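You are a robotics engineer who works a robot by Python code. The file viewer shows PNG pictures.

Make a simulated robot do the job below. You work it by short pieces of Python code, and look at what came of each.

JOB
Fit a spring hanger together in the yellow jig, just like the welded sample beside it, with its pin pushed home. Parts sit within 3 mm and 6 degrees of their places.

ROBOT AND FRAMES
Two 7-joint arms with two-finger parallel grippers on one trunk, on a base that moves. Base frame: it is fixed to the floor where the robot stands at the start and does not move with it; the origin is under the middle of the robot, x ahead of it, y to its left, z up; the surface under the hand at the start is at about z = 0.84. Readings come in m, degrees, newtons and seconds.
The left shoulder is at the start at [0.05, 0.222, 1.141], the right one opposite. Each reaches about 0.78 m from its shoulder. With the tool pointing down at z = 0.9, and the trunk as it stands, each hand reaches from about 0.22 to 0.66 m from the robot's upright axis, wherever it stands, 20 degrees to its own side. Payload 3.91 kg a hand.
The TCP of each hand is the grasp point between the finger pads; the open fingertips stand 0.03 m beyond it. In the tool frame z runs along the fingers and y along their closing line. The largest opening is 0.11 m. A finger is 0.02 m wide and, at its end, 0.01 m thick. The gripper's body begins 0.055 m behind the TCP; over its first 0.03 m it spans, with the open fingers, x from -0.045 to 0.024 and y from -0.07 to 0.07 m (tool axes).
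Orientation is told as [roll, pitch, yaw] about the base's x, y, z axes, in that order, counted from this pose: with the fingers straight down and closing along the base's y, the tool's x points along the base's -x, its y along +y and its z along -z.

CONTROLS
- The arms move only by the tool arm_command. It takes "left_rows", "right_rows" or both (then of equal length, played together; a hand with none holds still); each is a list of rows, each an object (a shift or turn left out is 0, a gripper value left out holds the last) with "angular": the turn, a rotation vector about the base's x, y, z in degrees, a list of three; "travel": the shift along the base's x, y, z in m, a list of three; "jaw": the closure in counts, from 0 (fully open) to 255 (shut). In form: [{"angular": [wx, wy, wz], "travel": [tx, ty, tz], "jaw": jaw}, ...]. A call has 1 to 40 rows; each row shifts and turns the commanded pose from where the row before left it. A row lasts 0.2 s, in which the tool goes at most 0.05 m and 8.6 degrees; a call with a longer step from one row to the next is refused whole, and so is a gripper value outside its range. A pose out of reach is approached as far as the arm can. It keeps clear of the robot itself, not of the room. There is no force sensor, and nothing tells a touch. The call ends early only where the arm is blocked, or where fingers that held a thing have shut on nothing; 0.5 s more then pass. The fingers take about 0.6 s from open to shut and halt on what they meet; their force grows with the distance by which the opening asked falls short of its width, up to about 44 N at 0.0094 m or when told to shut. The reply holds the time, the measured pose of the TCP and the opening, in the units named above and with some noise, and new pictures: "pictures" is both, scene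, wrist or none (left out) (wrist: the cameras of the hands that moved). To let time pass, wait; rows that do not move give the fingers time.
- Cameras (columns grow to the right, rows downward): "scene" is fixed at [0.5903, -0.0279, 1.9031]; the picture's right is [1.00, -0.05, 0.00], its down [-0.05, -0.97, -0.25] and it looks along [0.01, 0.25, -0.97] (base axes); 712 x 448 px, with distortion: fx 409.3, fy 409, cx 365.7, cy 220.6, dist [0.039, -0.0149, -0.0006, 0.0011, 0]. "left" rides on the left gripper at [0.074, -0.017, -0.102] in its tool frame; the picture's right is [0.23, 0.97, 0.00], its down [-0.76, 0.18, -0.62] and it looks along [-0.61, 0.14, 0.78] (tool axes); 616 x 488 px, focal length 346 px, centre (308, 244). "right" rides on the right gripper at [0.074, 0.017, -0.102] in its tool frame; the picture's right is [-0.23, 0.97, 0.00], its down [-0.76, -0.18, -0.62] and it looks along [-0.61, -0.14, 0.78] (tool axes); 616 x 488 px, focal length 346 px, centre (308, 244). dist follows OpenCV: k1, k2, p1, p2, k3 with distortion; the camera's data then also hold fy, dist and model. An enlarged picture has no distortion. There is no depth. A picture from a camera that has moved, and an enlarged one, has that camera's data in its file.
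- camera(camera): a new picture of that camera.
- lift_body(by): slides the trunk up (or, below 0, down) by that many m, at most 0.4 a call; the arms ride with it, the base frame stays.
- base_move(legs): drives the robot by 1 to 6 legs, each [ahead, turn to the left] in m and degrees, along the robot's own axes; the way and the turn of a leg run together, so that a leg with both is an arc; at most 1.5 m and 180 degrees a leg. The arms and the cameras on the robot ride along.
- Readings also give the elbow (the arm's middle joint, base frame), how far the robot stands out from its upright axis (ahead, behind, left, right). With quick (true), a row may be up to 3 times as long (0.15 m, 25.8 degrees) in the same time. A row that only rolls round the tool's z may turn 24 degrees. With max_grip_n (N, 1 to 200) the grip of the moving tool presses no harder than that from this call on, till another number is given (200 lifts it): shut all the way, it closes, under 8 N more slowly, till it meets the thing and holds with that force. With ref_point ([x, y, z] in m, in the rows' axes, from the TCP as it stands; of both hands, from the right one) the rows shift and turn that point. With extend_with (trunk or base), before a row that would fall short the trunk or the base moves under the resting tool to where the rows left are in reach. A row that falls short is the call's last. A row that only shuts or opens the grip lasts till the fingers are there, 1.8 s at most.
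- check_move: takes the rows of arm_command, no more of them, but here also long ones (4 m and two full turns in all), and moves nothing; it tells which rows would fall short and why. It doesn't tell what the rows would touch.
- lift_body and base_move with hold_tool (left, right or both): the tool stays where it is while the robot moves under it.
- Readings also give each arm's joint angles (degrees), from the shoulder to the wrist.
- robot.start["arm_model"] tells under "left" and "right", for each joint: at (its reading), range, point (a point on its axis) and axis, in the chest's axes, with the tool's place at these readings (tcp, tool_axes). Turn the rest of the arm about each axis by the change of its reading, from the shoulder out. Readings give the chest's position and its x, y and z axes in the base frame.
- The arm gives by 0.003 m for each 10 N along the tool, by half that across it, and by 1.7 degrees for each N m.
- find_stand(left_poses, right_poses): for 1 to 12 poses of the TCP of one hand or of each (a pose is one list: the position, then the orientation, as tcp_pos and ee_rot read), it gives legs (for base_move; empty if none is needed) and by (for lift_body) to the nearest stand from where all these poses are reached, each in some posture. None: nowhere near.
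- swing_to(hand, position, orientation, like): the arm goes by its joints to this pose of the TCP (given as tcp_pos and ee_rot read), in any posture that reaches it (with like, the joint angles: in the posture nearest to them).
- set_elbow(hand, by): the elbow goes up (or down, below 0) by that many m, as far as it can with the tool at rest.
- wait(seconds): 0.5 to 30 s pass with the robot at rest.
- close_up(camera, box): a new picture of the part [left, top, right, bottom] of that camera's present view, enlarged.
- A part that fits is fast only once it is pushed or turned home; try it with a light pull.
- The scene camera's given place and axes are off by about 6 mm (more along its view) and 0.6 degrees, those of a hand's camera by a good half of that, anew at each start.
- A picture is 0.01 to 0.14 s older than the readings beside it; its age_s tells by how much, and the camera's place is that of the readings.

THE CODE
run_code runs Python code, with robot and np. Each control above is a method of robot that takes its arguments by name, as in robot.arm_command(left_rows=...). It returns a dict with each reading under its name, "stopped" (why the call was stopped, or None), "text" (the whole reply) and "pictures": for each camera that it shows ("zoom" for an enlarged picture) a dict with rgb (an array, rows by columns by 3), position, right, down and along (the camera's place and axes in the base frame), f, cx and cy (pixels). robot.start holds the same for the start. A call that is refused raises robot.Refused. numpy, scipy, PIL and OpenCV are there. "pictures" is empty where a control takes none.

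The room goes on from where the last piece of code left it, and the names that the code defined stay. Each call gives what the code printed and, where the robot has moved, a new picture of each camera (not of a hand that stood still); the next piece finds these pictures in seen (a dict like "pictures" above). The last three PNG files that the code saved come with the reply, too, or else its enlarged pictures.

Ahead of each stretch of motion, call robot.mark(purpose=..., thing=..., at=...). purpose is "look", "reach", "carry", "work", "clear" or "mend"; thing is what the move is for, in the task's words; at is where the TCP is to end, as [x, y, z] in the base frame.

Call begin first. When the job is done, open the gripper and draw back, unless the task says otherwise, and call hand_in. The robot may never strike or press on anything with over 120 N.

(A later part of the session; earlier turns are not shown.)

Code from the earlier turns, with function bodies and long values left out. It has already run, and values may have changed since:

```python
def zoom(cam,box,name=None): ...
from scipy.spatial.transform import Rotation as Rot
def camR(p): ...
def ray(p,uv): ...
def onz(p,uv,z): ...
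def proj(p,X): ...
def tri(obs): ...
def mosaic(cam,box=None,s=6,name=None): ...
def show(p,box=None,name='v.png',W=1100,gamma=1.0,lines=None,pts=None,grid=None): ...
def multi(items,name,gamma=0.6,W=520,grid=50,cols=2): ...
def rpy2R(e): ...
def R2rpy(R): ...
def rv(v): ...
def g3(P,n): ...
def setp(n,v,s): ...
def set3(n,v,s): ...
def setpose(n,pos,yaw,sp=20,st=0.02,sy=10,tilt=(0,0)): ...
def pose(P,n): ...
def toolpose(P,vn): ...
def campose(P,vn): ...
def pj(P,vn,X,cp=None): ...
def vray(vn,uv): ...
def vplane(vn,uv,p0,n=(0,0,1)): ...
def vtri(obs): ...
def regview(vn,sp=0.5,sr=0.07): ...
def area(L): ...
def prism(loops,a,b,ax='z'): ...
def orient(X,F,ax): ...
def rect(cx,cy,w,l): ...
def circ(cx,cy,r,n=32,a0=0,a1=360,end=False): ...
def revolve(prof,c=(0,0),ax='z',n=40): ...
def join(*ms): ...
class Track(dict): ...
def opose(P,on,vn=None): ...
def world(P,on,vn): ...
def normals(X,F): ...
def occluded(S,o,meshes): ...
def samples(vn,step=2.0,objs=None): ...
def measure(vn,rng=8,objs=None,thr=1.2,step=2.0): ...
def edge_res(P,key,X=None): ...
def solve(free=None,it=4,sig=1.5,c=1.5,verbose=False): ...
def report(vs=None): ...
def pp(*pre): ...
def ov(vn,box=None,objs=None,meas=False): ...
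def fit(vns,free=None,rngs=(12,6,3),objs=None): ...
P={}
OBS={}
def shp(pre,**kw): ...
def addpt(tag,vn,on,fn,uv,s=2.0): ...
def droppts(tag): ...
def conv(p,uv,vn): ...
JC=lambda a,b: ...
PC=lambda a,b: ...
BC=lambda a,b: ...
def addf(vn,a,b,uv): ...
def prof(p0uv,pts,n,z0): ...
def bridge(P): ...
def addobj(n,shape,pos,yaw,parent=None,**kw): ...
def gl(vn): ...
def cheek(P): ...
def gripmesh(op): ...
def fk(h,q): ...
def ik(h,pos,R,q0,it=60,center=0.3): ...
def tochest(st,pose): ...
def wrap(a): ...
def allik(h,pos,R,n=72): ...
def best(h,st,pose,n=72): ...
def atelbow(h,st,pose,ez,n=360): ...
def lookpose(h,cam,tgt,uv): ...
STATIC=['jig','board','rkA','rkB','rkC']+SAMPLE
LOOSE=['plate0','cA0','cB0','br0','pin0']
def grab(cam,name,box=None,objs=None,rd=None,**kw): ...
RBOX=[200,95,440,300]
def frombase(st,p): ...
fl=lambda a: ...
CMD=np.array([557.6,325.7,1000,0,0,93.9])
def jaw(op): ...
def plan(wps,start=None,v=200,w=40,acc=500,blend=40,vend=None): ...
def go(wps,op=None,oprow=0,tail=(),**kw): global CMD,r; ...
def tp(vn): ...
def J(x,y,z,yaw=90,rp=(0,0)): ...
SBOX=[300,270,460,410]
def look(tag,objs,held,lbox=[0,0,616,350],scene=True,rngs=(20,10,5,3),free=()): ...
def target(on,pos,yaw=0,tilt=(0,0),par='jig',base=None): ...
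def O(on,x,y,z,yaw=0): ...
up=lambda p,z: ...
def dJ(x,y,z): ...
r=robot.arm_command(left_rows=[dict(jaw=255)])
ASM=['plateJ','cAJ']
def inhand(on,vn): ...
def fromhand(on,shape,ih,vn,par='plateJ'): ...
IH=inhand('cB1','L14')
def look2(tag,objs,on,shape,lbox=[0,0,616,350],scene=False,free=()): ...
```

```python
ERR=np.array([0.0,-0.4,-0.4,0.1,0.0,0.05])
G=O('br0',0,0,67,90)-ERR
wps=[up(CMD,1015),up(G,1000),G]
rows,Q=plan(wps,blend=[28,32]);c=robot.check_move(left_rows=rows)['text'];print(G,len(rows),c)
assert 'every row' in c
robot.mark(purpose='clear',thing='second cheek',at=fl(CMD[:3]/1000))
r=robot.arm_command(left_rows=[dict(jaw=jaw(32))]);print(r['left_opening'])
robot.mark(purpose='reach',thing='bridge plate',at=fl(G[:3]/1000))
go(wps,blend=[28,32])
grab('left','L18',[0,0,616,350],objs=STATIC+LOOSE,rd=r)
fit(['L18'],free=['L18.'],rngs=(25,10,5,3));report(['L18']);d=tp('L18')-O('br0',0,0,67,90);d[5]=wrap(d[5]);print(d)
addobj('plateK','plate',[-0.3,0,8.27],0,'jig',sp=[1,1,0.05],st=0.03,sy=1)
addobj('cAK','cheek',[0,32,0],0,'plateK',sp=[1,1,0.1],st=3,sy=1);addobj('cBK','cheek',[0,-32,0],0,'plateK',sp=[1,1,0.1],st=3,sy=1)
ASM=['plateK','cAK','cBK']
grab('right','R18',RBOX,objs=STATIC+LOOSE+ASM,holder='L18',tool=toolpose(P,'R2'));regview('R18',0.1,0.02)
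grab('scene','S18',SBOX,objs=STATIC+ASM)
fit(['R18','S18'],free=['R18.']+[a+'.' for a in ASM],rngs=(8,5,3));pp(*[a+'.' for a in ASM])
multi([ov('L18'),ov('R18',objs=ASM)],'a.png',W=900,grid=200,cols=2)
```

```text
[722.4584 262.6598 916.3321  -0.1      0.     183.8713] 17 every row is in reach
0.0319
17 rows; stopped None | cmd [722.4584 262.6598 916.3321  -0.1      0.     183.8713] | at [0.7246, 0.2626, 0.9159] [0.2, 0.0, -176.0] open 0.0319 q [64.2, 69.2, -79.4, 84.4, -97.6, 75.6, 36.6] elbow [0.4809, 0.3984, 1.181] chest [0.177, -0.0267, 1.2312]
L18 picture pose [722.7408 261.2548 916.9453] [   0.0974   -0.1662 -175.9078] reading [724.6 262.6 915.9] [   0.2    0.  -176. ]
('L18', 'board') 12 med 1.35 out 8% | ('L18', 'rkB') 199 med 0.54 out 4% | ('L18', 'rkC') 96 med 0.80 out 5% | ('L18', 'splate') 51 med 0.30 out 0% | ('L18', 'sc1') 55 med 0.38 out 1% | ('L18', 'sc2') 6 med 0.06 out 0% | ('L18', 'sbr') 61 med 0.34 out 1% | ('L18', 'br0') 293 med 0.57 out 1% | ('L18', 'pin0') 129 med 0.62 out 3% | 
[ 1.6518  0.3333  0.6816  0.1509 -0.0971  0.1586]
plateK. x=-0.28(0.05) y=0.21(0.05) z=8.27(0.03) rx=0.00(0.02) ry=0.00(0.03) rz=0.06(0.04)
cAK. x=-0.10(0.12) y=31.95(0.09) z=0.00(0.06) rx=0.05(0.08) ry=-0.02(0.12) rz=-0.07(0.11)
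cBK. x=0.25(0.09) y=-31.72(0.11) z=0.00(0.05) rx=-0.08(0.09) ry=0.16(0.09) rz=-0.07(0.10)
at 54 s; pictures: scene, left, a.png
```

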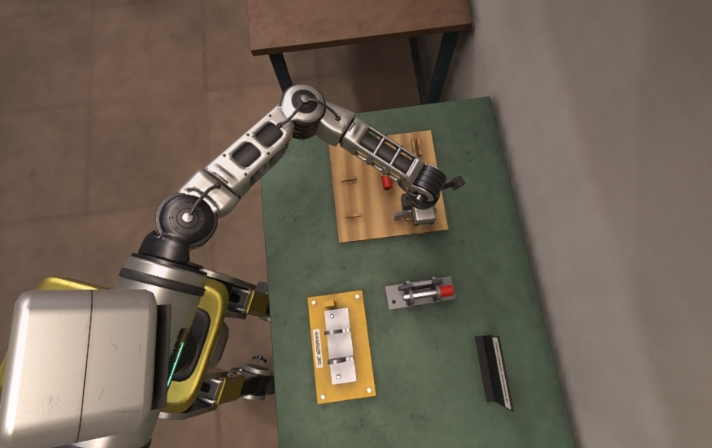

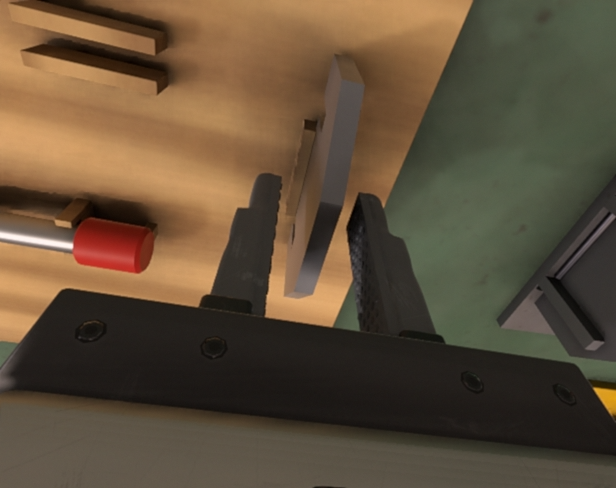

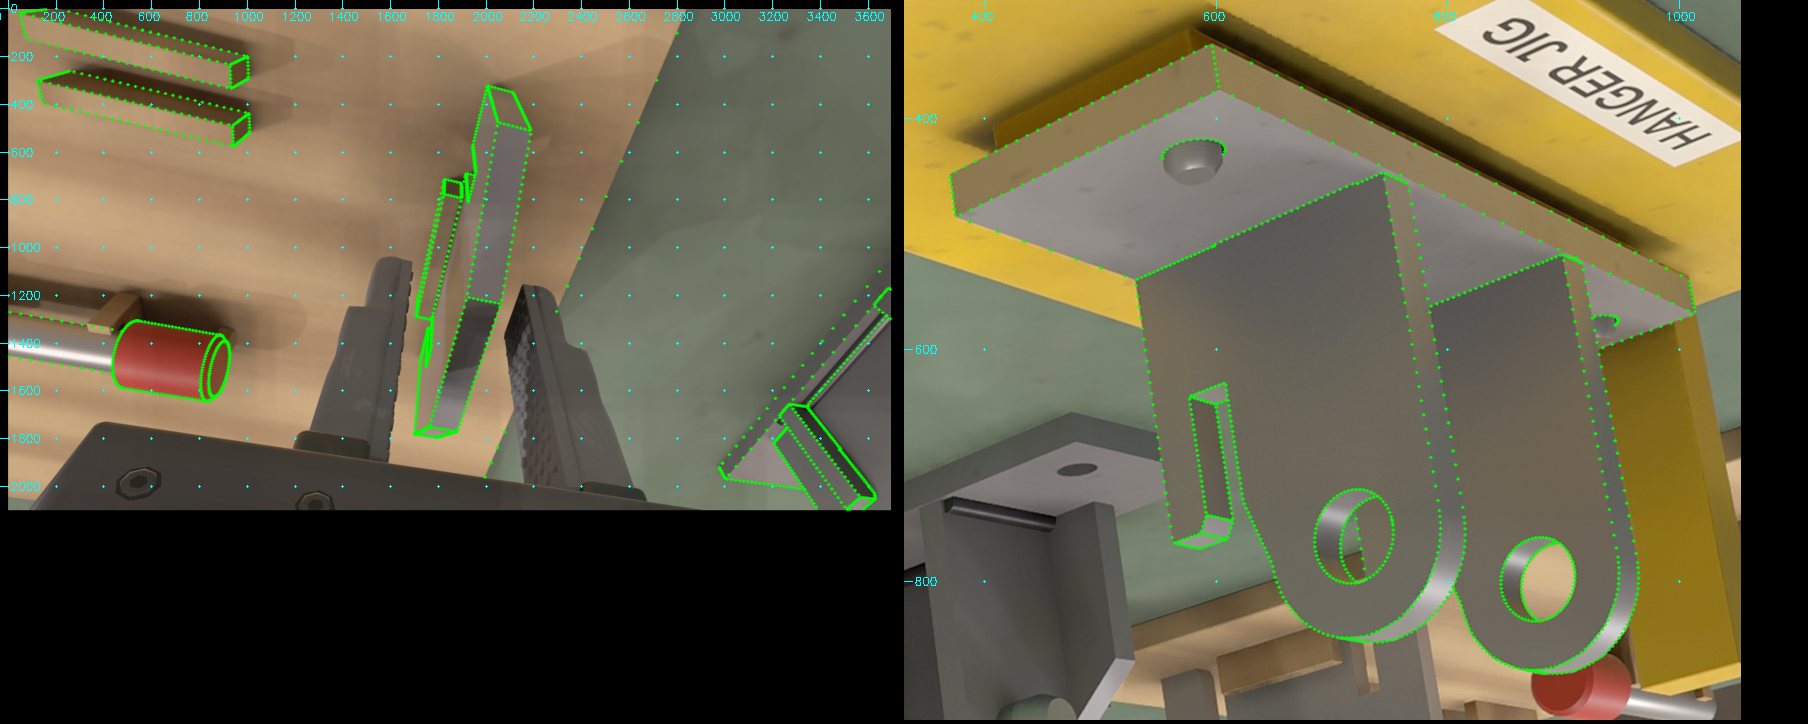

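```python
fit(['L18'],rngs=(3,));pp('br_','pin0.','pn_','left.')
IH=inhand('br0','L18');print(IH[1])
ERR=np.array([-0.1,-0.3,0,0.08,0.05,0.15])
H=O('plateK',16.35,0.1-IH[1][0]*-1,IH[1][2]+58,90)-ERR
print('TCP offset along',IH[1][0]);H=O('plateK',16.35,0.1+IH[1][0],IH[1][2]+58,90)-ERR
wps=[up(CMD,1040),up(H,1040),H]
rows,Q=plan(wps,blend=[50,22],acc=400);c=robot.check_move(left_rows=rows)['text'];print(H,len(rows),c)
assert 'every row' in c
robot.mark(purpose='carry',thing='bridge plate',at=fl((H[:3]-[0,0,58])/1000))
r=robot.arm_command(left_rows=[dict(jaw=255)]);print(r['left_opening'],r['stopped'])
assert 0.004<r['left_opening']<0.010
go(wps,blend=[50,22],acc=400)
LOOSE.remove('br0')
_fh=fromhand
def fromhand(on,shape,ih,vn,par=None): _fh(on,shape,ih,vn,par or ASM[0])
IH=(np.round(IH[0]),IH[1]*[1,0,1])
look2('19',LOOSE+ASM,'br1','bridge')
multi([ov('L19'),ov('R19',objs=['br1']+ASM)],'a.png',W=900,grid=200,cols=2)
```

```text
br_ t=8.07(0.01) l=107.96(0.05) h0=43.97(0.04) h1=70.00(0.04) tl=43.95(0.06) ny=32.00(0.02) nw=8.82(0.04) nd=26.39(0.07) c=1.97(0.17) cz=0.91(0.07)
pin0. x=654.96(0.15) y=370.59(0.15) z=869.44(0.32) rx=0.01(0.02) ry=-1.10(0.75) rz=3.86(0.02)
pn_ r=8.01(0.01) R=12.98(0.01) hl=31.95(0.03) l=89.04(0.05) c=2.01(0.01) tr=5.43(0.02) tl=4.66(0.05)
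left. x=4.28(0.11) y=-2.89(0.08) z=2.40(0.35) rx=-0.02(0.02) ry=-0.59(0.02) rz=0.16(0.02) f=-0.07(0.03)
[-1.1461 -0.0546 68.0413]
TCP offset along -1.146091505884247
[531.461  -52.2256 990.7676  -0.08    -0.05    94.517 ] 18 every row is in reach
0.0075 None
18 rows; stopped None | cmd [531.461  -52.2256 990.7676  -0.08    -0.05    94.517 ] | at [0.5316, -0.0533, 0.9914] [0.2, -0.1, 94.8] open 0.0075 q [76.0, 32.6, -85.6, 118.5, -101.7, 92.8, 17.1] elbow [0.5771, 0.2312, 1.17] chest [0.1773, -0.0267, 1.2315]
L19 picture pose [532.4127 -51.9164 989.6395] [ 0.1746 -0.1436 94.6483] reading [531.6 -53.3 991.4] [ 0.2 -0.1 94.8]
by hand pose: [16.7591  0.0873 57.7547] [0.1031 0.1904] 0.06
by hand pose: [17.2171 -0.5677 57.7082] [0.0494 0.2425] 0.02
('L19', 'plateK') 87 med 0.42 out 0% | ('L19', 'cAK') 74 med 0.33 out 6% | ('L19', 'cBK') 207 med 0.40 out 4% | ('L19', 'br1') 161 med 0.11 out 1% | ('R19', 'plateK') 180 med 0.10 out 0% | ('R19', 'cAK') 171 med 0.29 out 0% | ('R19', 'cBK') 257 med 0.19 out 0% | ('R19', 'br1') 216 med 0.13 out 1% | 
br1. x=17.18(0.03) y=-0.51(0.03) z=57.43(0.05) rx=-0.05(0.04) ry=0.26(0.02) rz=-0.04(0.03)
tool minus cmd [ 1.0941 -0.9215 -0.3081  0.3124 -0.0151  0.167 ]
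at 59 s; pictures: scene, left, a.png
```

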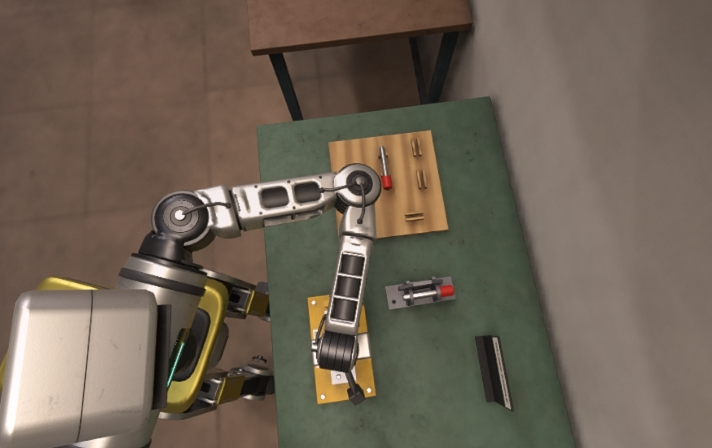

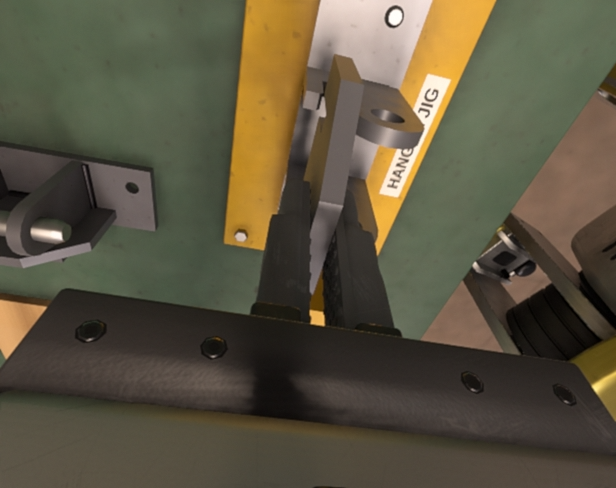

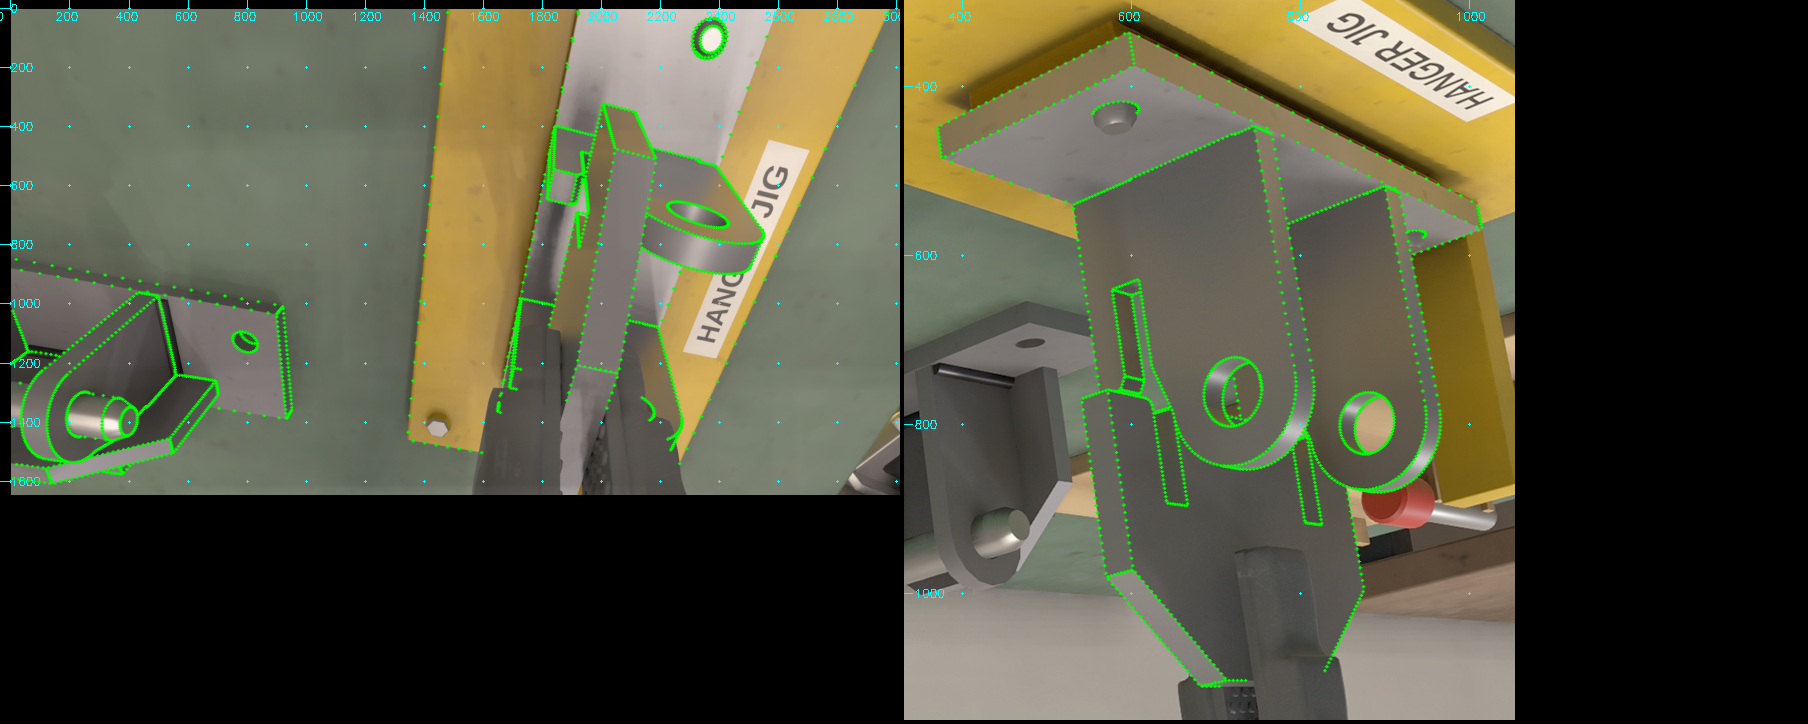

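```python
IH=inhand('br1','L19')
go([CMD+dJ(-0.4,0.25,-3),CMD+dJ(-0.4,0.25,-27)],v=25,acc=80,blend=1)
look2('20',LOOSE+ASM,'br2','bridge',free=[a+'.' for a in ASM])
multi([ov('L20',objs=['br2']+ASM),ov('R20',objs=['br2']+ASM)],'a.png',W=900,grid=200,cols=2)
```

```text
8 rows; stopped None | cmd [531.0432 -52.0001 963.7676  -0.08    -0.05    94.517 ] | at [0.5301, -0.0526, 0.9638] [0.2, 0.0, 94.8] open 0.0075 q [73.3, 32.6, -87.8, 117.6, -105.5, 90.4, 16.6] elbow [0.5676, 0.2353, 1.1567] chest [0.1773, -0.0268, 1.2315]
L20 picture pose [531.5822 -53.2321 964.964 ] [ 0.1918 -0.0814 94.6553] reading [530.1 -52.6 963.8] [ 0.2  0.  94.8]
by hand pose: [15.5274 -0.1733 31.3525] [-0.0771  0.2214] -0.0
by hand pose: [16.0994 -0.1141 31.2316] [-0.1061  0.275 ] -0.02
('L20', 'plateK') 87 med 0.43 out 0% | ('L20', 'cAK') 58 med 0.24 out 18% | ('L20', 'cBK') 214 med 0.43 out 5% | ('L20', 'br2') 153 med 0.09 out 0% | ('R20', 'plateK') 180 med 0.12 out 0% | ('R20', 'cAK') 164 med 0.30 out 0% | ('R20', 'cBK') 204 med 0.24 out 0% | ('R20', 'br2') 145 med 0.12 out 0% | 
br2. x=16.11(0.03) y=-0.12(0.04) z=31.21(0.06) rx=-0.10(0.05) ry=0.24(0.03) rz=-0.01(0.04)
plateK. x=-0.28(0.02) y=0.22(0.02) z=8.26(0.02) rx=0.00(0.01) ry=0.00(0.01) rz=0.04(0.01)
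cAK. x=-0.15(0.03) y=31.92(0.05) z=0.02(0.03) rx=-0.02(0.05) ry=0.02(0.04) rz=-0.01(0.07)
cBK. x=0.28(0.02) y=-31.72(0.03) z=0.03(0.03) rx=-0.07(0.02) ry=0.07(0.03) rz=-0.01(0.03)
tool minus cmd [ 0.3862 -0.7822  0.4516  0.3159  0.0274  0.1901]
at 60 s; pictures: scene, left, a.png
```

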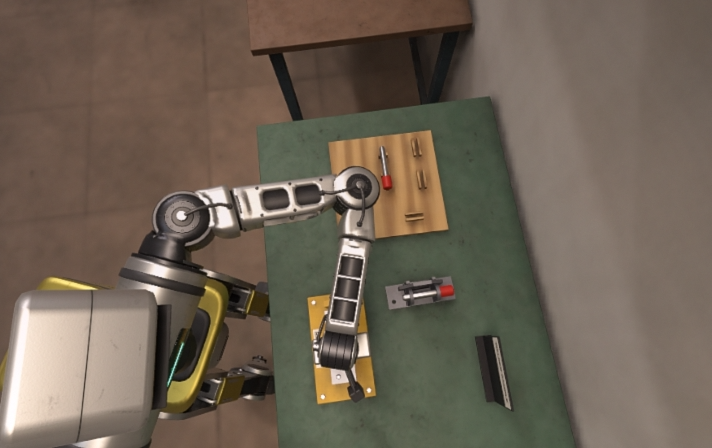

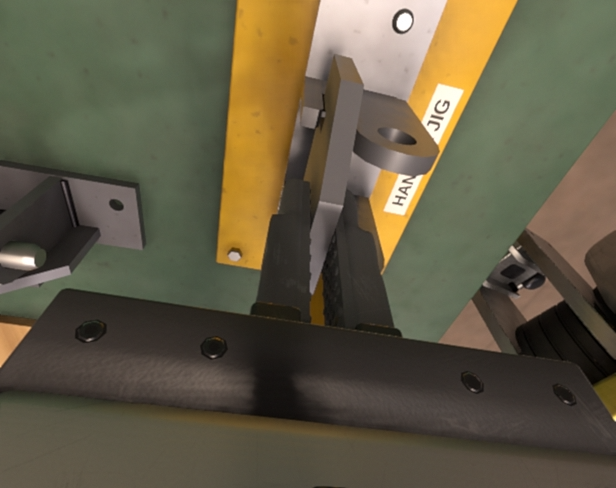

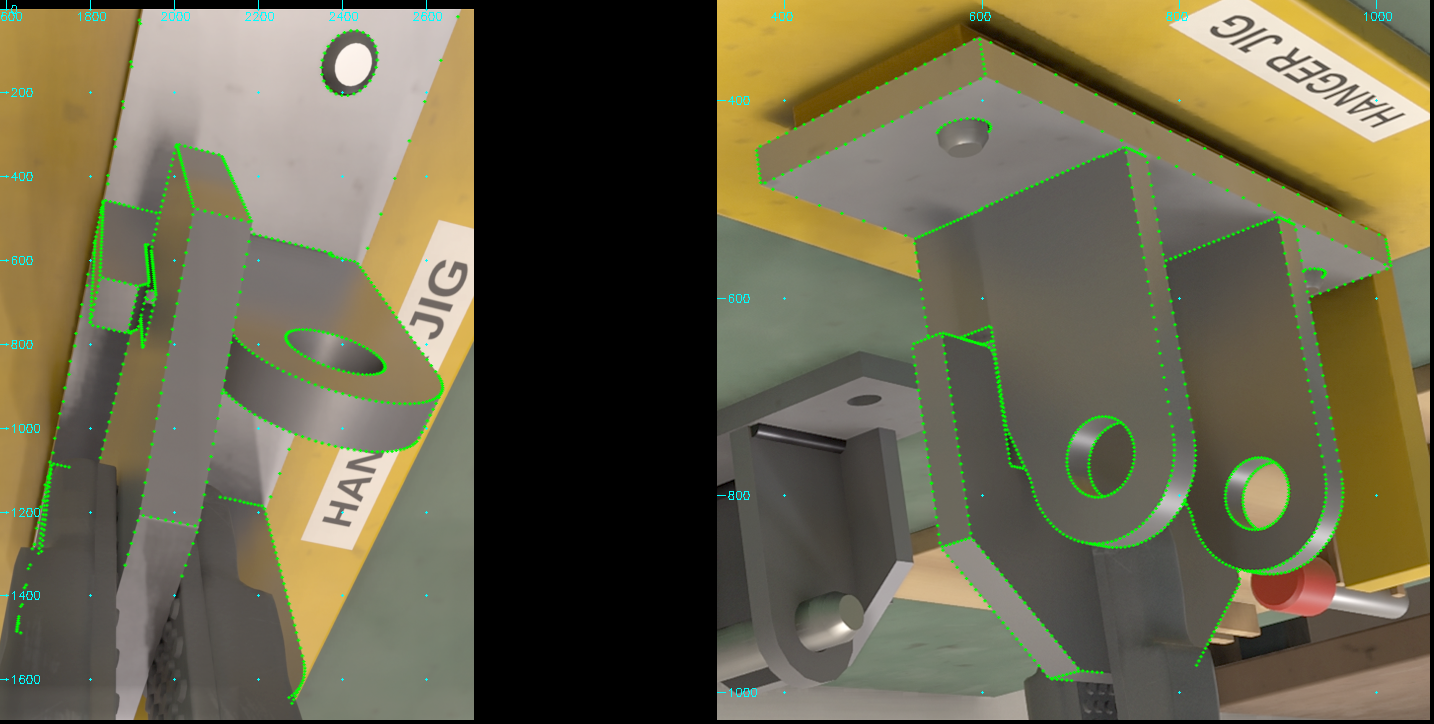

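```python
go([CMD+dJ(0.15,0.2,-12)],v=15,acc=60)
lag=r['left_tcp_pos'][2]*1000-CMD[2];print('lag',lag)
if lag<2.8:
    go([CMD+dJ(0,0,-20.8)],v=20,acc=60)
look2('21',LOOSE+ASM,'br3','bridge')
multi([ov('L21',objs=['br3']+ASM),ov('R21',objs=['br3']+ASM)],'a.png',W=900,grid=200,cols=2)
```

```text
6 rows; stopped None | cmd [531.1771 -51.7849 951.7677  -0.08    -0.05    94.517 ] | at [0.5313, -0.053, 0.9529] [0.3, 0.1, 94.6] open 0.0075 q [72.2, 32.5, -88.7, 116.8, -107.0, 89.3, 16.2] elbow [0.5745, 0.2332, 1.1523] chest [0.1773, -0.0267, 1.2315]
lag 1.132279418185135
8 rows; stopped None | cmd [531.1779 -51.7784 930.9677  -0.08    -0.05    94.517 ] | at [0.531, -0.0527, 0.9324] [0.1, -0.2, 94.7] open 0.0075 q [70.1, 32.4, -90.4, 115.6, -109.8, 87.4, 15.7] elbow [0.5669, 0.2318, 1.1432] chest [0.1772, -0.0267, 1.2315]
L21 picture pose [532.328  -52.4027 933.2688] [ 0.1681 -0.1677 94.7213] reading [531.  -52.7 932.4] [ 0.1 -0.2 94.7]
by hand pose: [16.4369  0.2758 -0.1852] [0.0665 0.1601] 0.0
by hand pose: [15.9746  0.5794  0.1844] [-0.0008  0.4217] 0.04
('L21', 'plateK') 77 med 1.41 out 29% | ('L21', 'cAK') 19 med 2.27 out 84% | ('L21', 'cBK') 226 med 0.93 out 14% | ('L21', 'br3') 132 med 0.26 out 1% | ('R21', 'plateK') 179 med 0.18 out 0% | ('R21', 'cAK') 164 med 0.42 out 0% | ('R21', 'cBK') 185 med 0.88 out 0% | ('R21', 'br3') 121 med 0.24 out 0% | 
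br3. x=15.98(0.04) y=0.64(0.04) z=-0.15(0.07) rx=-0.10(0.06) ry=0.37(0.03) rz=0.03(0.04)
tool minus cmd [ 0.2895 -0.3857  2.2062  0.466  -0.0655  0.2296]
at 64 s; pictures: scene, left, a.png
```

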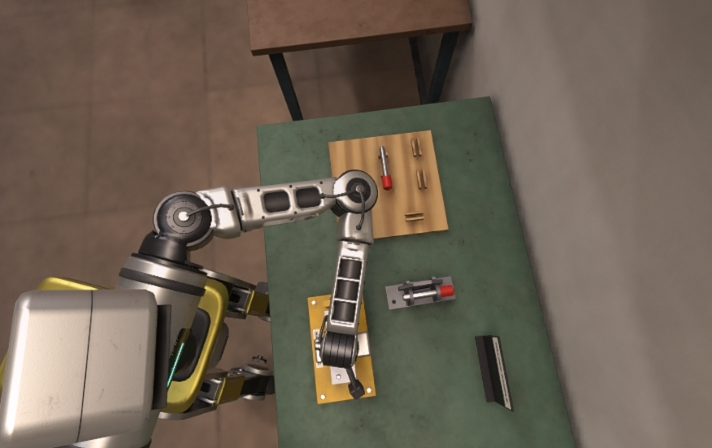

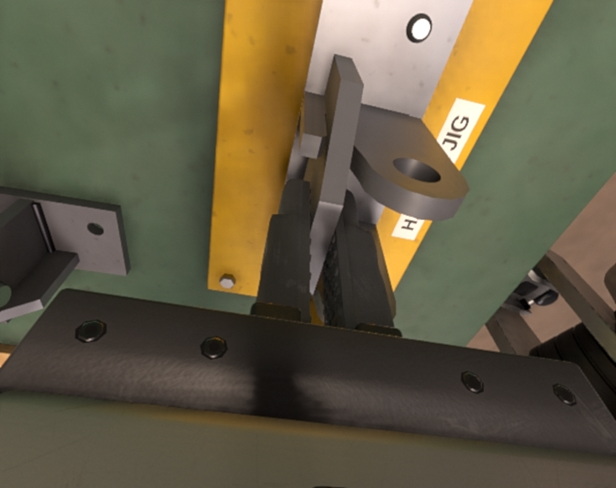

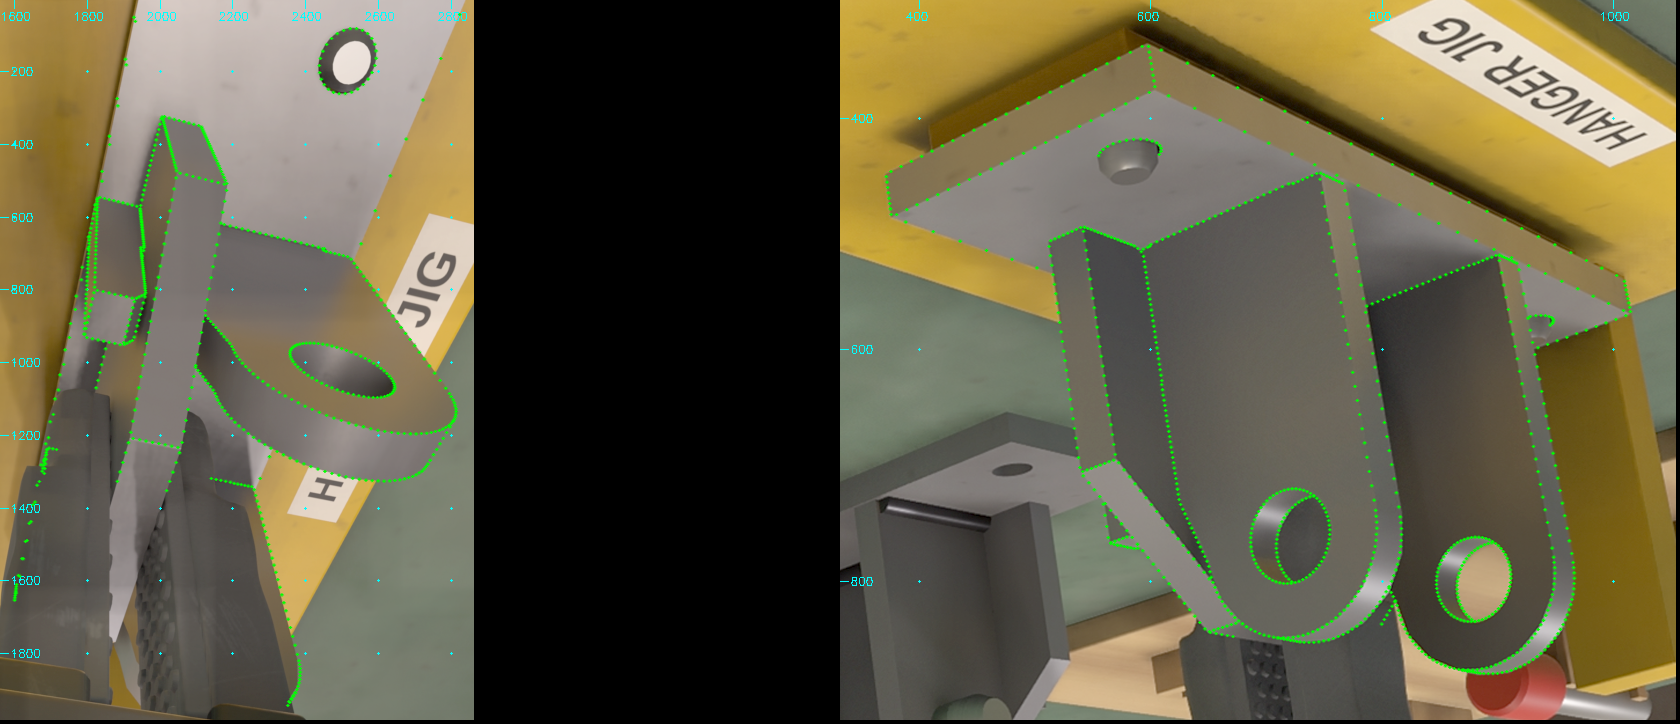

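```python
ERR=np.array([0.5,-0.3,0.0,0.15,0.0,0.18])
def Opin(): 
    R=rv([0,0,P['pin0.rz']]);return np.r_[R@[0,-20,22.3]+g3(P,'pin0.'),0,0,P['pin0.rz']+90]
G=Opin()-ERR;pp('fg_')
wps=[up(CMD,1015),up(G,985),G]
rows,Q=plan(wps,blend=[28,50]);c=robot.check_move(left_rows=rows)['text'];print(G,len(rows),c)
assert 'every row' in c
robot.mark(purpose='clear',thing='bridge plate',at=fl(CMD[:3]/1000))
r=robot.arm_command(left_rows=[dict(jaw=jaw(46))]);print(r['left_opening'])
robot.mark(purpose='reach',thing='pin',at=fl(G[:3]/1000))
go(wps,blend=[28,50],acc=400)
grab('left','L22',[0,0,616,350],objs=STATIC+LOOSE,rd=r)
fit(['L22'],free=['L22.'],rngs=(25,10,5,3));report(['L22']);print(tp('L22')-Opin())
def newasm(s):
    global ASM
    addobj('plate'+s,'plate',[-0.3,0.3,8.27],0,'jig',sp=[1,1,0.3],st=0.2,sy=1)
    addobj('cA'+s,'cheek',[0,32,0],0,'plate'+s,sp=[1,1,0.3],st=3,sy=1);addobj('cB'+s,'cheek',[0,-32,0],0,'plate'+s,sp=[1,1,0.3],st=3,sy=1)
    addobj('br'+s,'bridge',[16.2,0.3,0],0,'plate'+s,sp=[1,1,1],st=3,sy=1)
    ASM=[n+s for n in('plate','cA','cB','br')]
newasm('M')
grab('right','R22',RBOX,objs=STATIC+LOOSE+ASM,holder='L22',tool=toolpose(P,'R2'));regview('R22',0.1,0.02)
grab('scene','S22',SBOX,objs=STATIC+ASM)
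fit(['R22','S22'],free=['R22.']+[a+'.' for a in ASM],rngs=(8,5,3));pp(*[a+'.' for a in ASM])
multi([ov('L22'),ov('R22',objs=ASM)],'a.png',W=900,grid=200,cols=2)
```

```text
fg_ x=9.60(0.09) y=55.83(0.12) z=30.59(0.46)
[655.8037 350.9376 891.7393  -0.15     0.      93.6781] 17 every row is in reach
0.0457
18 rows; stopped None | cmd [655.8037 350.9376 891.7393  -0.15     0.      93.6781] | at [0.6565, 0.3503, 0.8913] [-0.2, 0.0, 93.7] open 0.0457 q [58.0, 85.5, -84.6, 92.4, -93.9, 63.5, -61.3] elbow [0.4118, 0.442, 1.2121] chest [0.177, -0.0267, 1.2315]
L22 picture pose [654.3032 351.1117 892.4687] [-0.0916 -0.0743 93.8562] reading [656.5 350.3 891.3] [-0.2  0.  93.7]
('L22', 'board') 15 med 0.69 out 40% | ('L22', 'rkA') 66 med 0.40 out 0% | ('L22', 'rkB') 194 med 0.59 out 5% | ('L22', 'pin0') 129 med 0.51 out 3% | 
[-0.1038 -0.3424  0.0184 -0.1684 -0.0491 -0.1111]
plateM. x=-0.30(0.05) y=0.21(0.06) z=8.25(0.05) rx=0.01(0.03) ry=0.01(0.10) rz=0.06(0.04)
cAM. x=-0.07(0.12) y=32.24(0.10) z=0.04(0.08) rx=0.04(0.10) ry=-0.03(0.15) rz=0.22(0.12)
cBM. x=-0.14(0.12) y=-31.70(0.14) z=0.02(0.06) rx=-0.10(0.12) ry=0.13(0.15) rz=0.05(0.12)
brM. x=15.86(0.08) y=0.72(0.11) z=0.02(0.09) rx=0.02(0.10) ry=0.11(0.12) rz=0.03(0.07)
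at 68 s; pictures: scene, left, a.png
```

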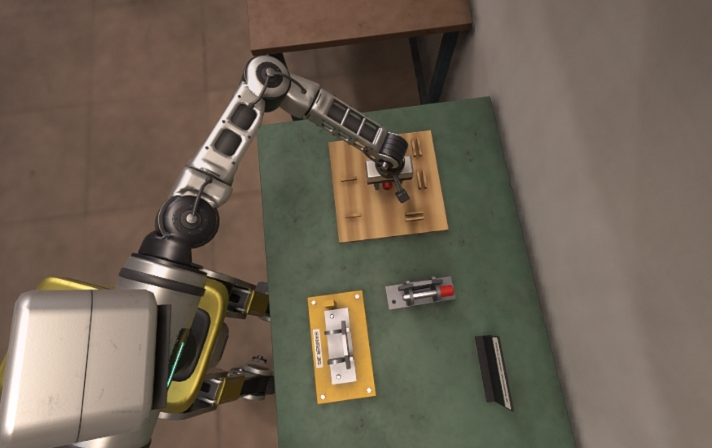

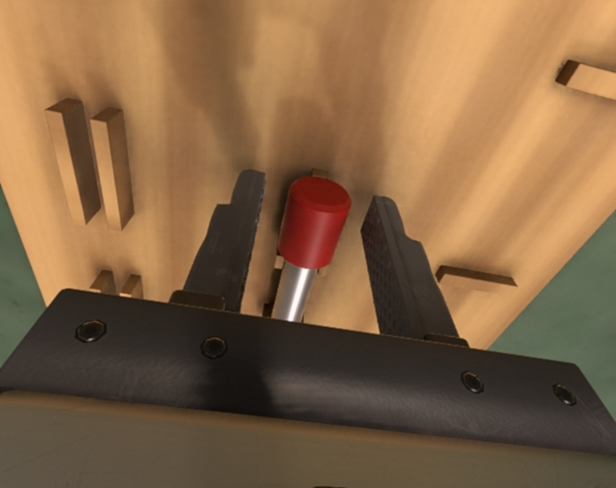

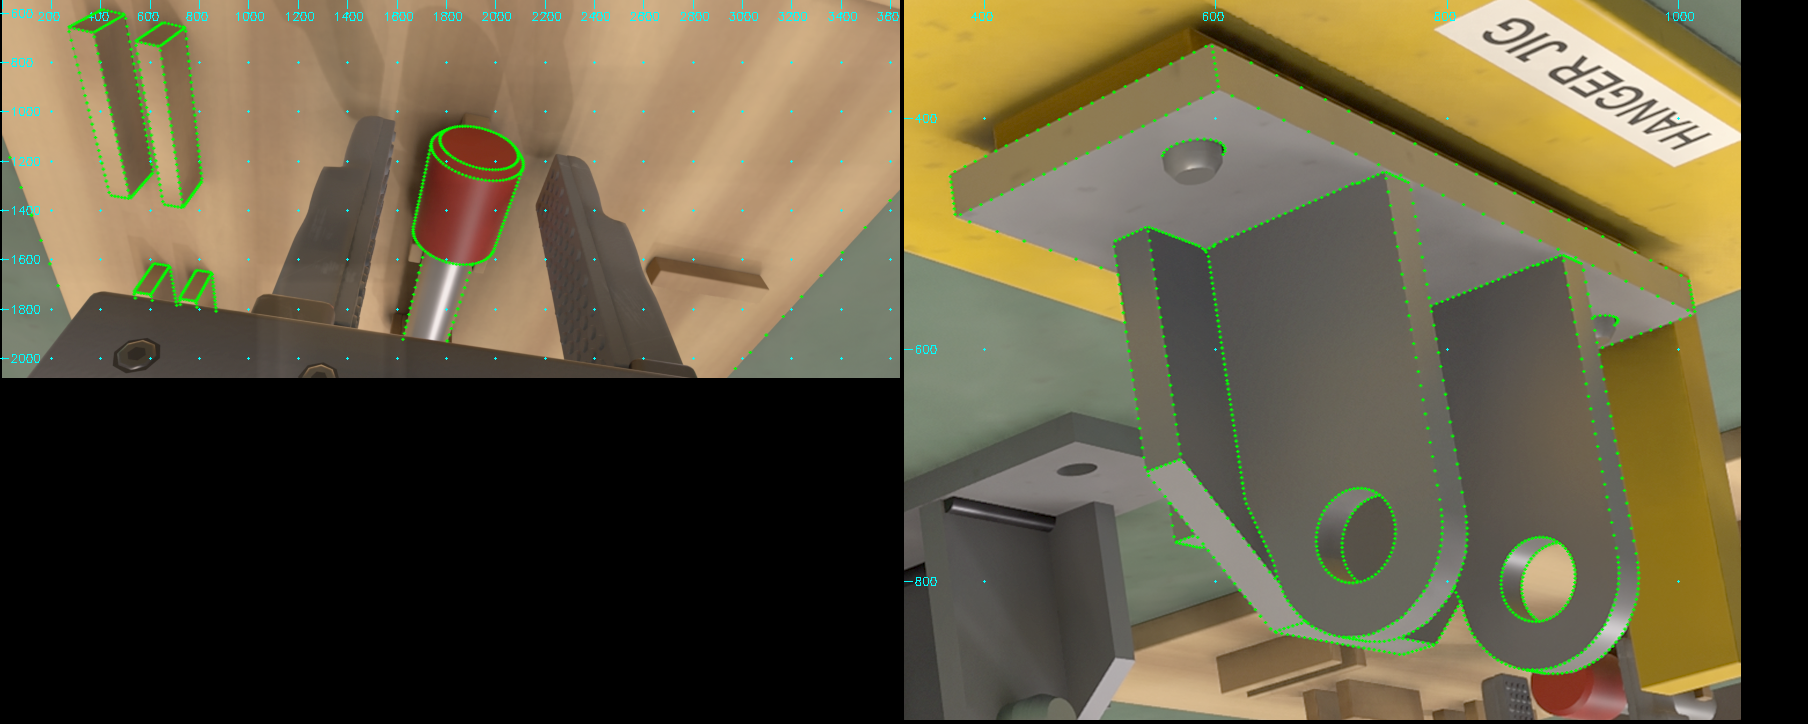

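```python
P['pin0.ry']=0;IH=inhand('pin0','L22');print(IH[1])
ERR=np.array([0.2,-0.4,0.2,0.2,0.0,0.15])
H=O('plateM',-10.15,-153,62+22.3,90)-ERR;T=O('plateM',-10.15,-166,135,90)-ERR
wps=[up(CMD,1000),T,H]
rows,Q=plan(wps,blend=[50,25],acc=400);c=robot.check_move(left_rows=rows+plan([H+dJ(0,100,0)],start=H)[0])['text'];print(H,len(rows),c)
assert 'every row' in c
robot.mark(purpose='carry',thing='pin',at=fl(H[:3]/1000))
r=robot.arm_command(left_rows=[dict(jaw=255)]);print(r['left_opening'],r['stopped'])
assert 0.022<r['left_opening']<0.028
go(wps,blend=[50,25],acc=400)
LOOSE.remove('pin0')
IH=(np.round(IH[0]),IH[1]*[1,0,1])
look2('23',ASM,'pin1','pin',scene=False)
multi([ov('L23'),ov('R23',objs=['pin1']+ASM)],'a.png',W=900,grid=200,cols=2)
```

```text
[-20.3157  -0.0216  22.3359]
[ 517.1181 -205.7239  948.7489   -0.2       0.       94.5158] 22 every row is in reach
0.0246 None
22 rows; stopped None | cmd [ 517.1181 -205.7239  948.7489   -0.2       0.       94.5158] | at [0.5176, -0.2071, 0.9504] [-0.1, 0.1, 94.8] open 0.0246 q [71.1, 2.4, -86.4, 88.3, -109.2, 92.0, 16.9] elbow [0.5573, 0.0795, 1.1378] chest [0.1772, -0.0268, 1.2313]
L23 picture pose [ 516.7805 -206.2946  950.8187] [-0.1868  0.097  94.6558] reading [ 517.6 -207.1  950.4] [-0.1  0.1 94.8]
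by hand pose: [ -10.2888 -133.2924   63.5814] [-0.1226 -0.1473] 0.06
by hand pose: [ -11.1588 -133.3859   63.2857] [-0.1324 -0.1215] 0.15
('L23', 'plateM') 15 med 0.99 out 26% | ('L23', 'cBM') 6 med 1.61 out 0% | ('L23', 'pin1') 74 med 0.30 out 8% | ('R23', 'plateM') 178 med 0.10 out 0% | ('R23', 'cAM') 164 med 0.38 out 0% | ('R23', 'cBM') 149 med 0.28 out 0% | ('R23', 'brM') 122 med 0.09 out 0% | ('R23', 'pin1') 144 med 0.23 out 1% | 
pin1. x=-11.30(0.07) y=-133.29(0.08) z=63.30(0.05) rx=-0.17(0.04) ry=-0.24(0.96) rz=0.13(0.04)
tool minus cmd [-0.9259 -1.0576  1.7441  0.0373  0.1776  0.261 ]
at 73 s; pictures: scene, left, a.png
```

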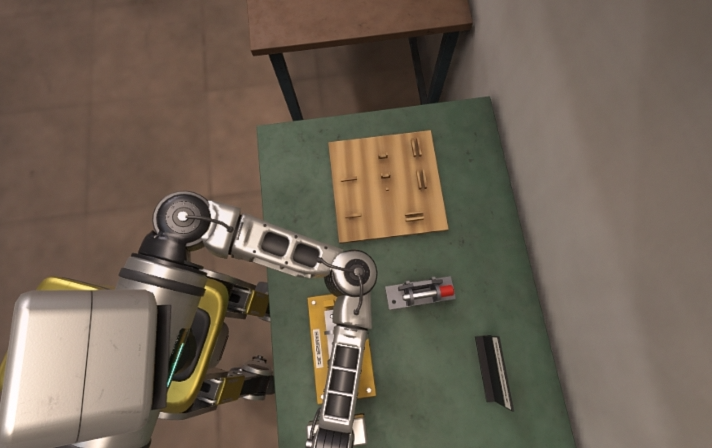

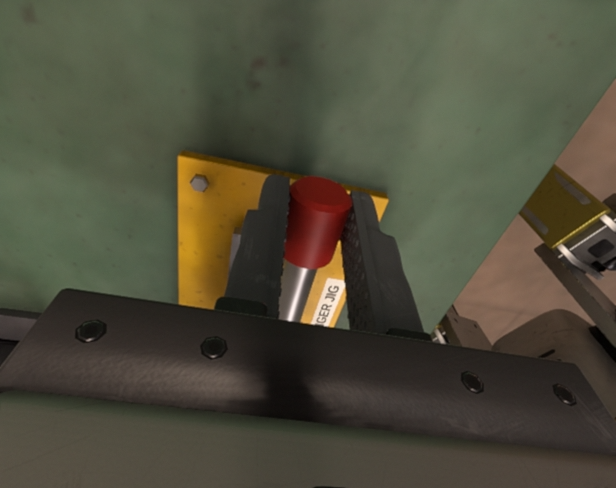

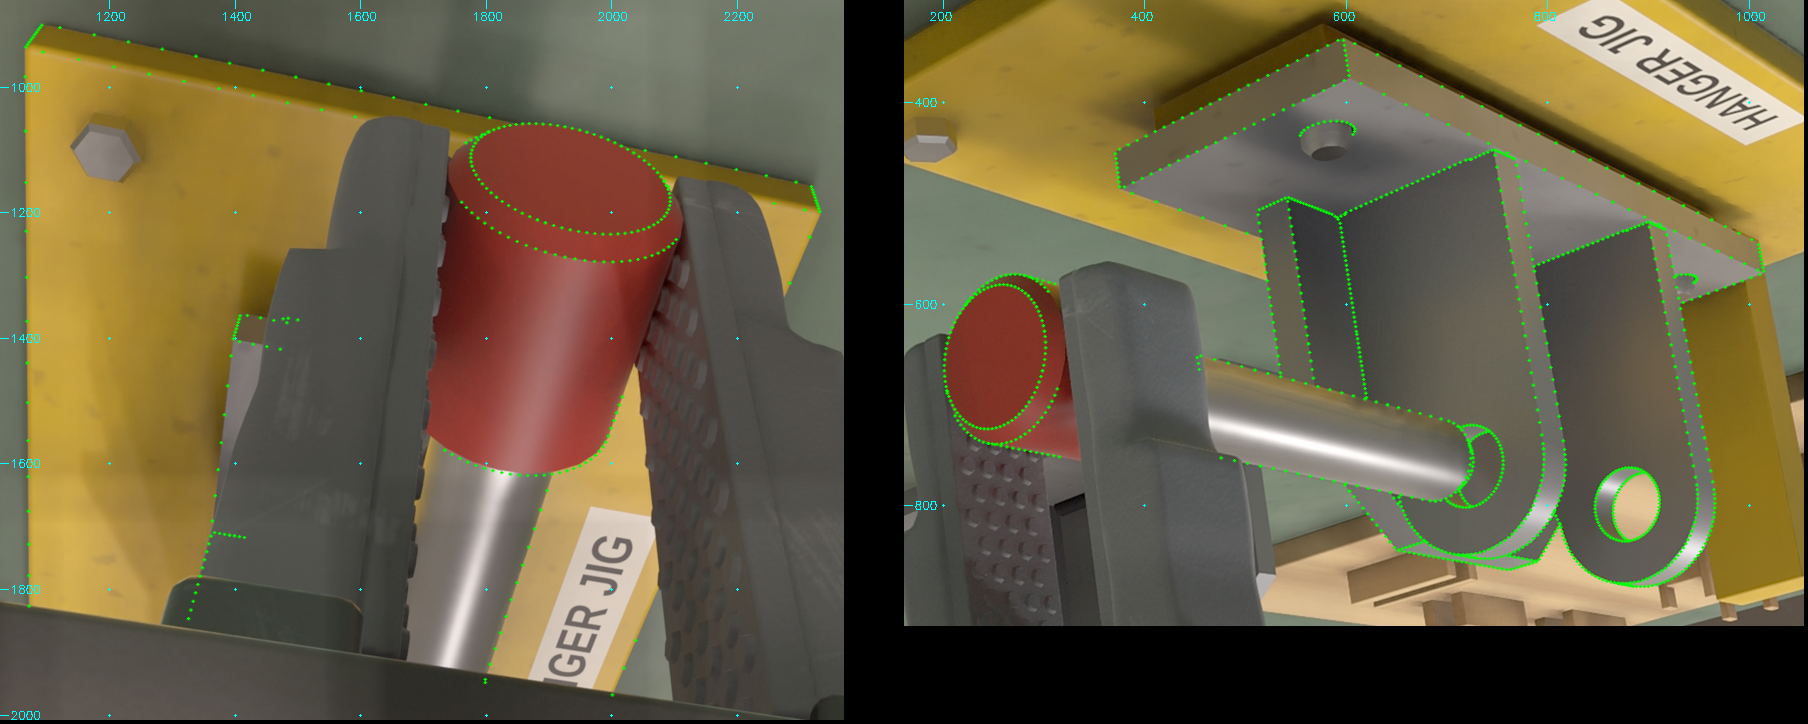

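```python
P['pin1.ry']=-0.12;IH=inhand('pin1','L23')
robot.mark(purpose='work',thing='pin',at=fl(O('plateM',-10.15,-56,84.3,90)[:3]/1000))
cor=dJ(0.5,0,-0.55)+[0,0,0,0.12,0,-0.1]
go([CMD+cor+dJ(0,5,0),CMD+cor+dJ(0,19,0)],v=20,acc=60,blend=2)
look2('24',ASM,'pin2','pin',lbox=[0,60,520,350])
multi([ov('L24'),ov('R24',objs=['pin2']+ASM)],'a.png',W=900,grid=200,cols=2)
```

```text
7 rows; stopped None | cmd [ 516.0911 -186.745   948.2048   -0.08      0.       94.4158] | at [0.5155, -0.1868, 0.949] [-0.1, 0.2, 94.7] open 0.0246 q [70.8, 6.2, -86.6, 93.3, -109.2, 92.2, 18.1] elbow [0.5638, 0.0985, 1.1363] chest [0.1772, -0.0267, 1.2313]
L24 picture pose [ 516.9278 -186.8102  950.8713] [-0.1387  0.1447 94.7146] reading [ 515.5 -186.8  949. ] [-0.1  0.2 94.7]
by hand pose: [  -9.6467 -113.3844   62.7357] [-0.1689 -0.0767] 0.06
by hand pose: [ -10.278  -113.6048   62.7181] [-0.169  0.017] 0.07
('L24', 'plateM') 17 med 0.27 out 35% | ('L24', 'cBM') 22 med 0.82 out 9% | ('L24', 'pin2') 72 med 0.26 out 5% | ('R24', 'plateM') 178 med 0.13 out 0% | ('R24', 'cAM') 164 med 0.40 out 0% | ('R24', 'cBM') 133 med 0.44 out 0% | ('R24', 'brM') 120 med 0.15 out 0% | ('R24', 'pin2') 111 med 0.23 out 0% | 
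pin2. x=-10.40(0.06) y=-113.47(0.07) z=62.83(0.05) rx=-0.23(0.05) ry=-0.12(0.96) rz=0.04(0.05)
tool minus cmd [-0.593  -0.2003  1.8791  0.0142  0.2637  0.2643]
at 75 s; pictures: scene, left, a.png
```

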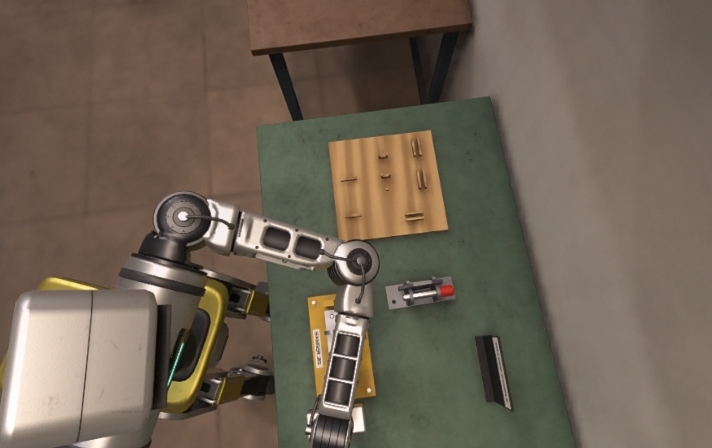

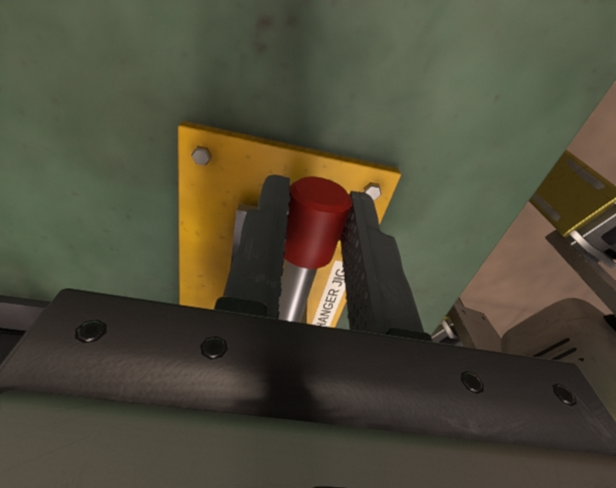

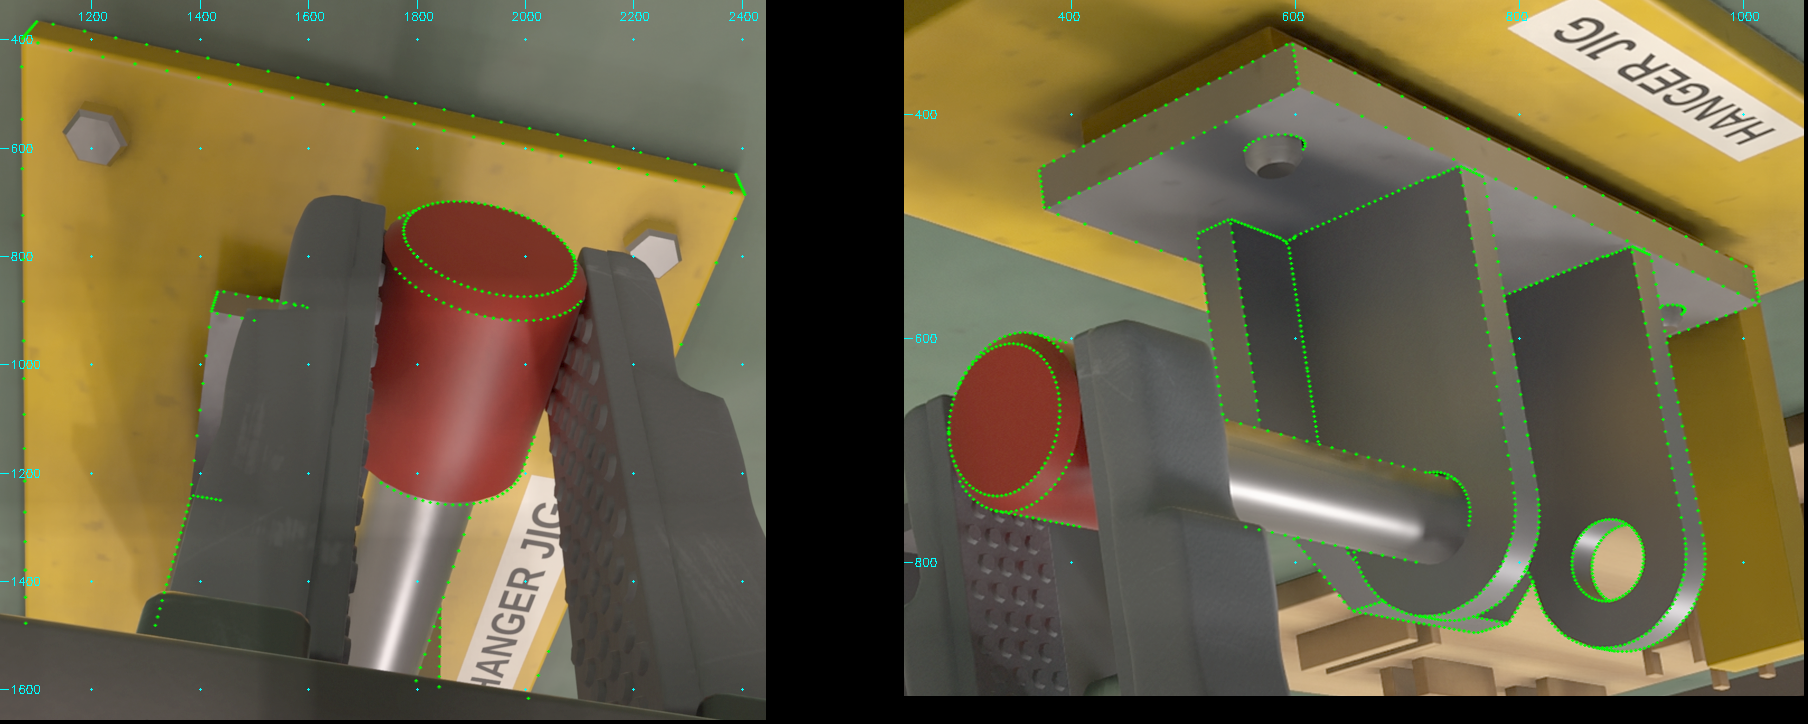

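```python
cor=dJ(0.15,0,-0.8)+[0,0,0,0.12,0,0]
go([CMD+cor+dJ(0,6,0),CMD+cor+dJ(0,50,0)],v=35,acc=80,blend=3)
look2('25',ASM,'pin3','pin',lbox=[0,0,520,350])
multi([ov('L25'),ov('R25',objs=['pin3']+ASM)],'a.png',W=900,grid=200,cols=2)
```

```text
11 rows; stopped None | cmd [ 512.2262 -136.8941  947.4203    0.04      0.       94.4158] | at [0.5114, -0.1372, 0.9493] [-0.1, 0.0, 94.7] open 0.0246 q [69.9, 15.2, -87.0, 104.6, -109.5, 92.6, 20.4] elbow [0.571, 0.1441, 1.1361] chest [0.1771, -0.0267, 1.2313]
L25 picture pose [ 512.0362 -136.6145  947.7596] [-0.185   0.0657 94.843 ] reading [ 511.4 -137.2  949.3] [-0.1  0.  94.7]
by hand pose: [-10.0824 -63.2319  61.3583] [-0.0294 -0.0999] 0.12
by hand pose: [-10.2455 -63.6838  61.4329] [ 0.0772 -0.072 ] 0.07
('L25', 'plateM') 82 med 0.31 out 2% | ('L25', 'cBM') 51 med 1.08 out 21% | ('L25', 'brM') 5 med 0.09 out 0% | ('L25', 'pin3') 70 med 0.28 out 5% | ('R25', 'plateM') 178 med 0.16 out 0% | ('R25', 'cAM') 140 med 0.35 out 0% | ('R25', 'cBM') 55 med 1.31 out 38% | ('R25', 'brM') 65 med 0.30 out 0% | ('R25', 'pin3') 124 med 0.29 out 0% | 
pin3. x=-10.26(0.03) y=-63.75(0.05) z=61.65(0.04) rx=-0.03(0.04) ry=-0.05(0.96) rz=0.10(0.04)
tool minus cmd [-0.6495 -0.5219  1.3117 -0.1493 -0.0379  0.3097]
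at 78 s; pictures: scene, left, a.png
```

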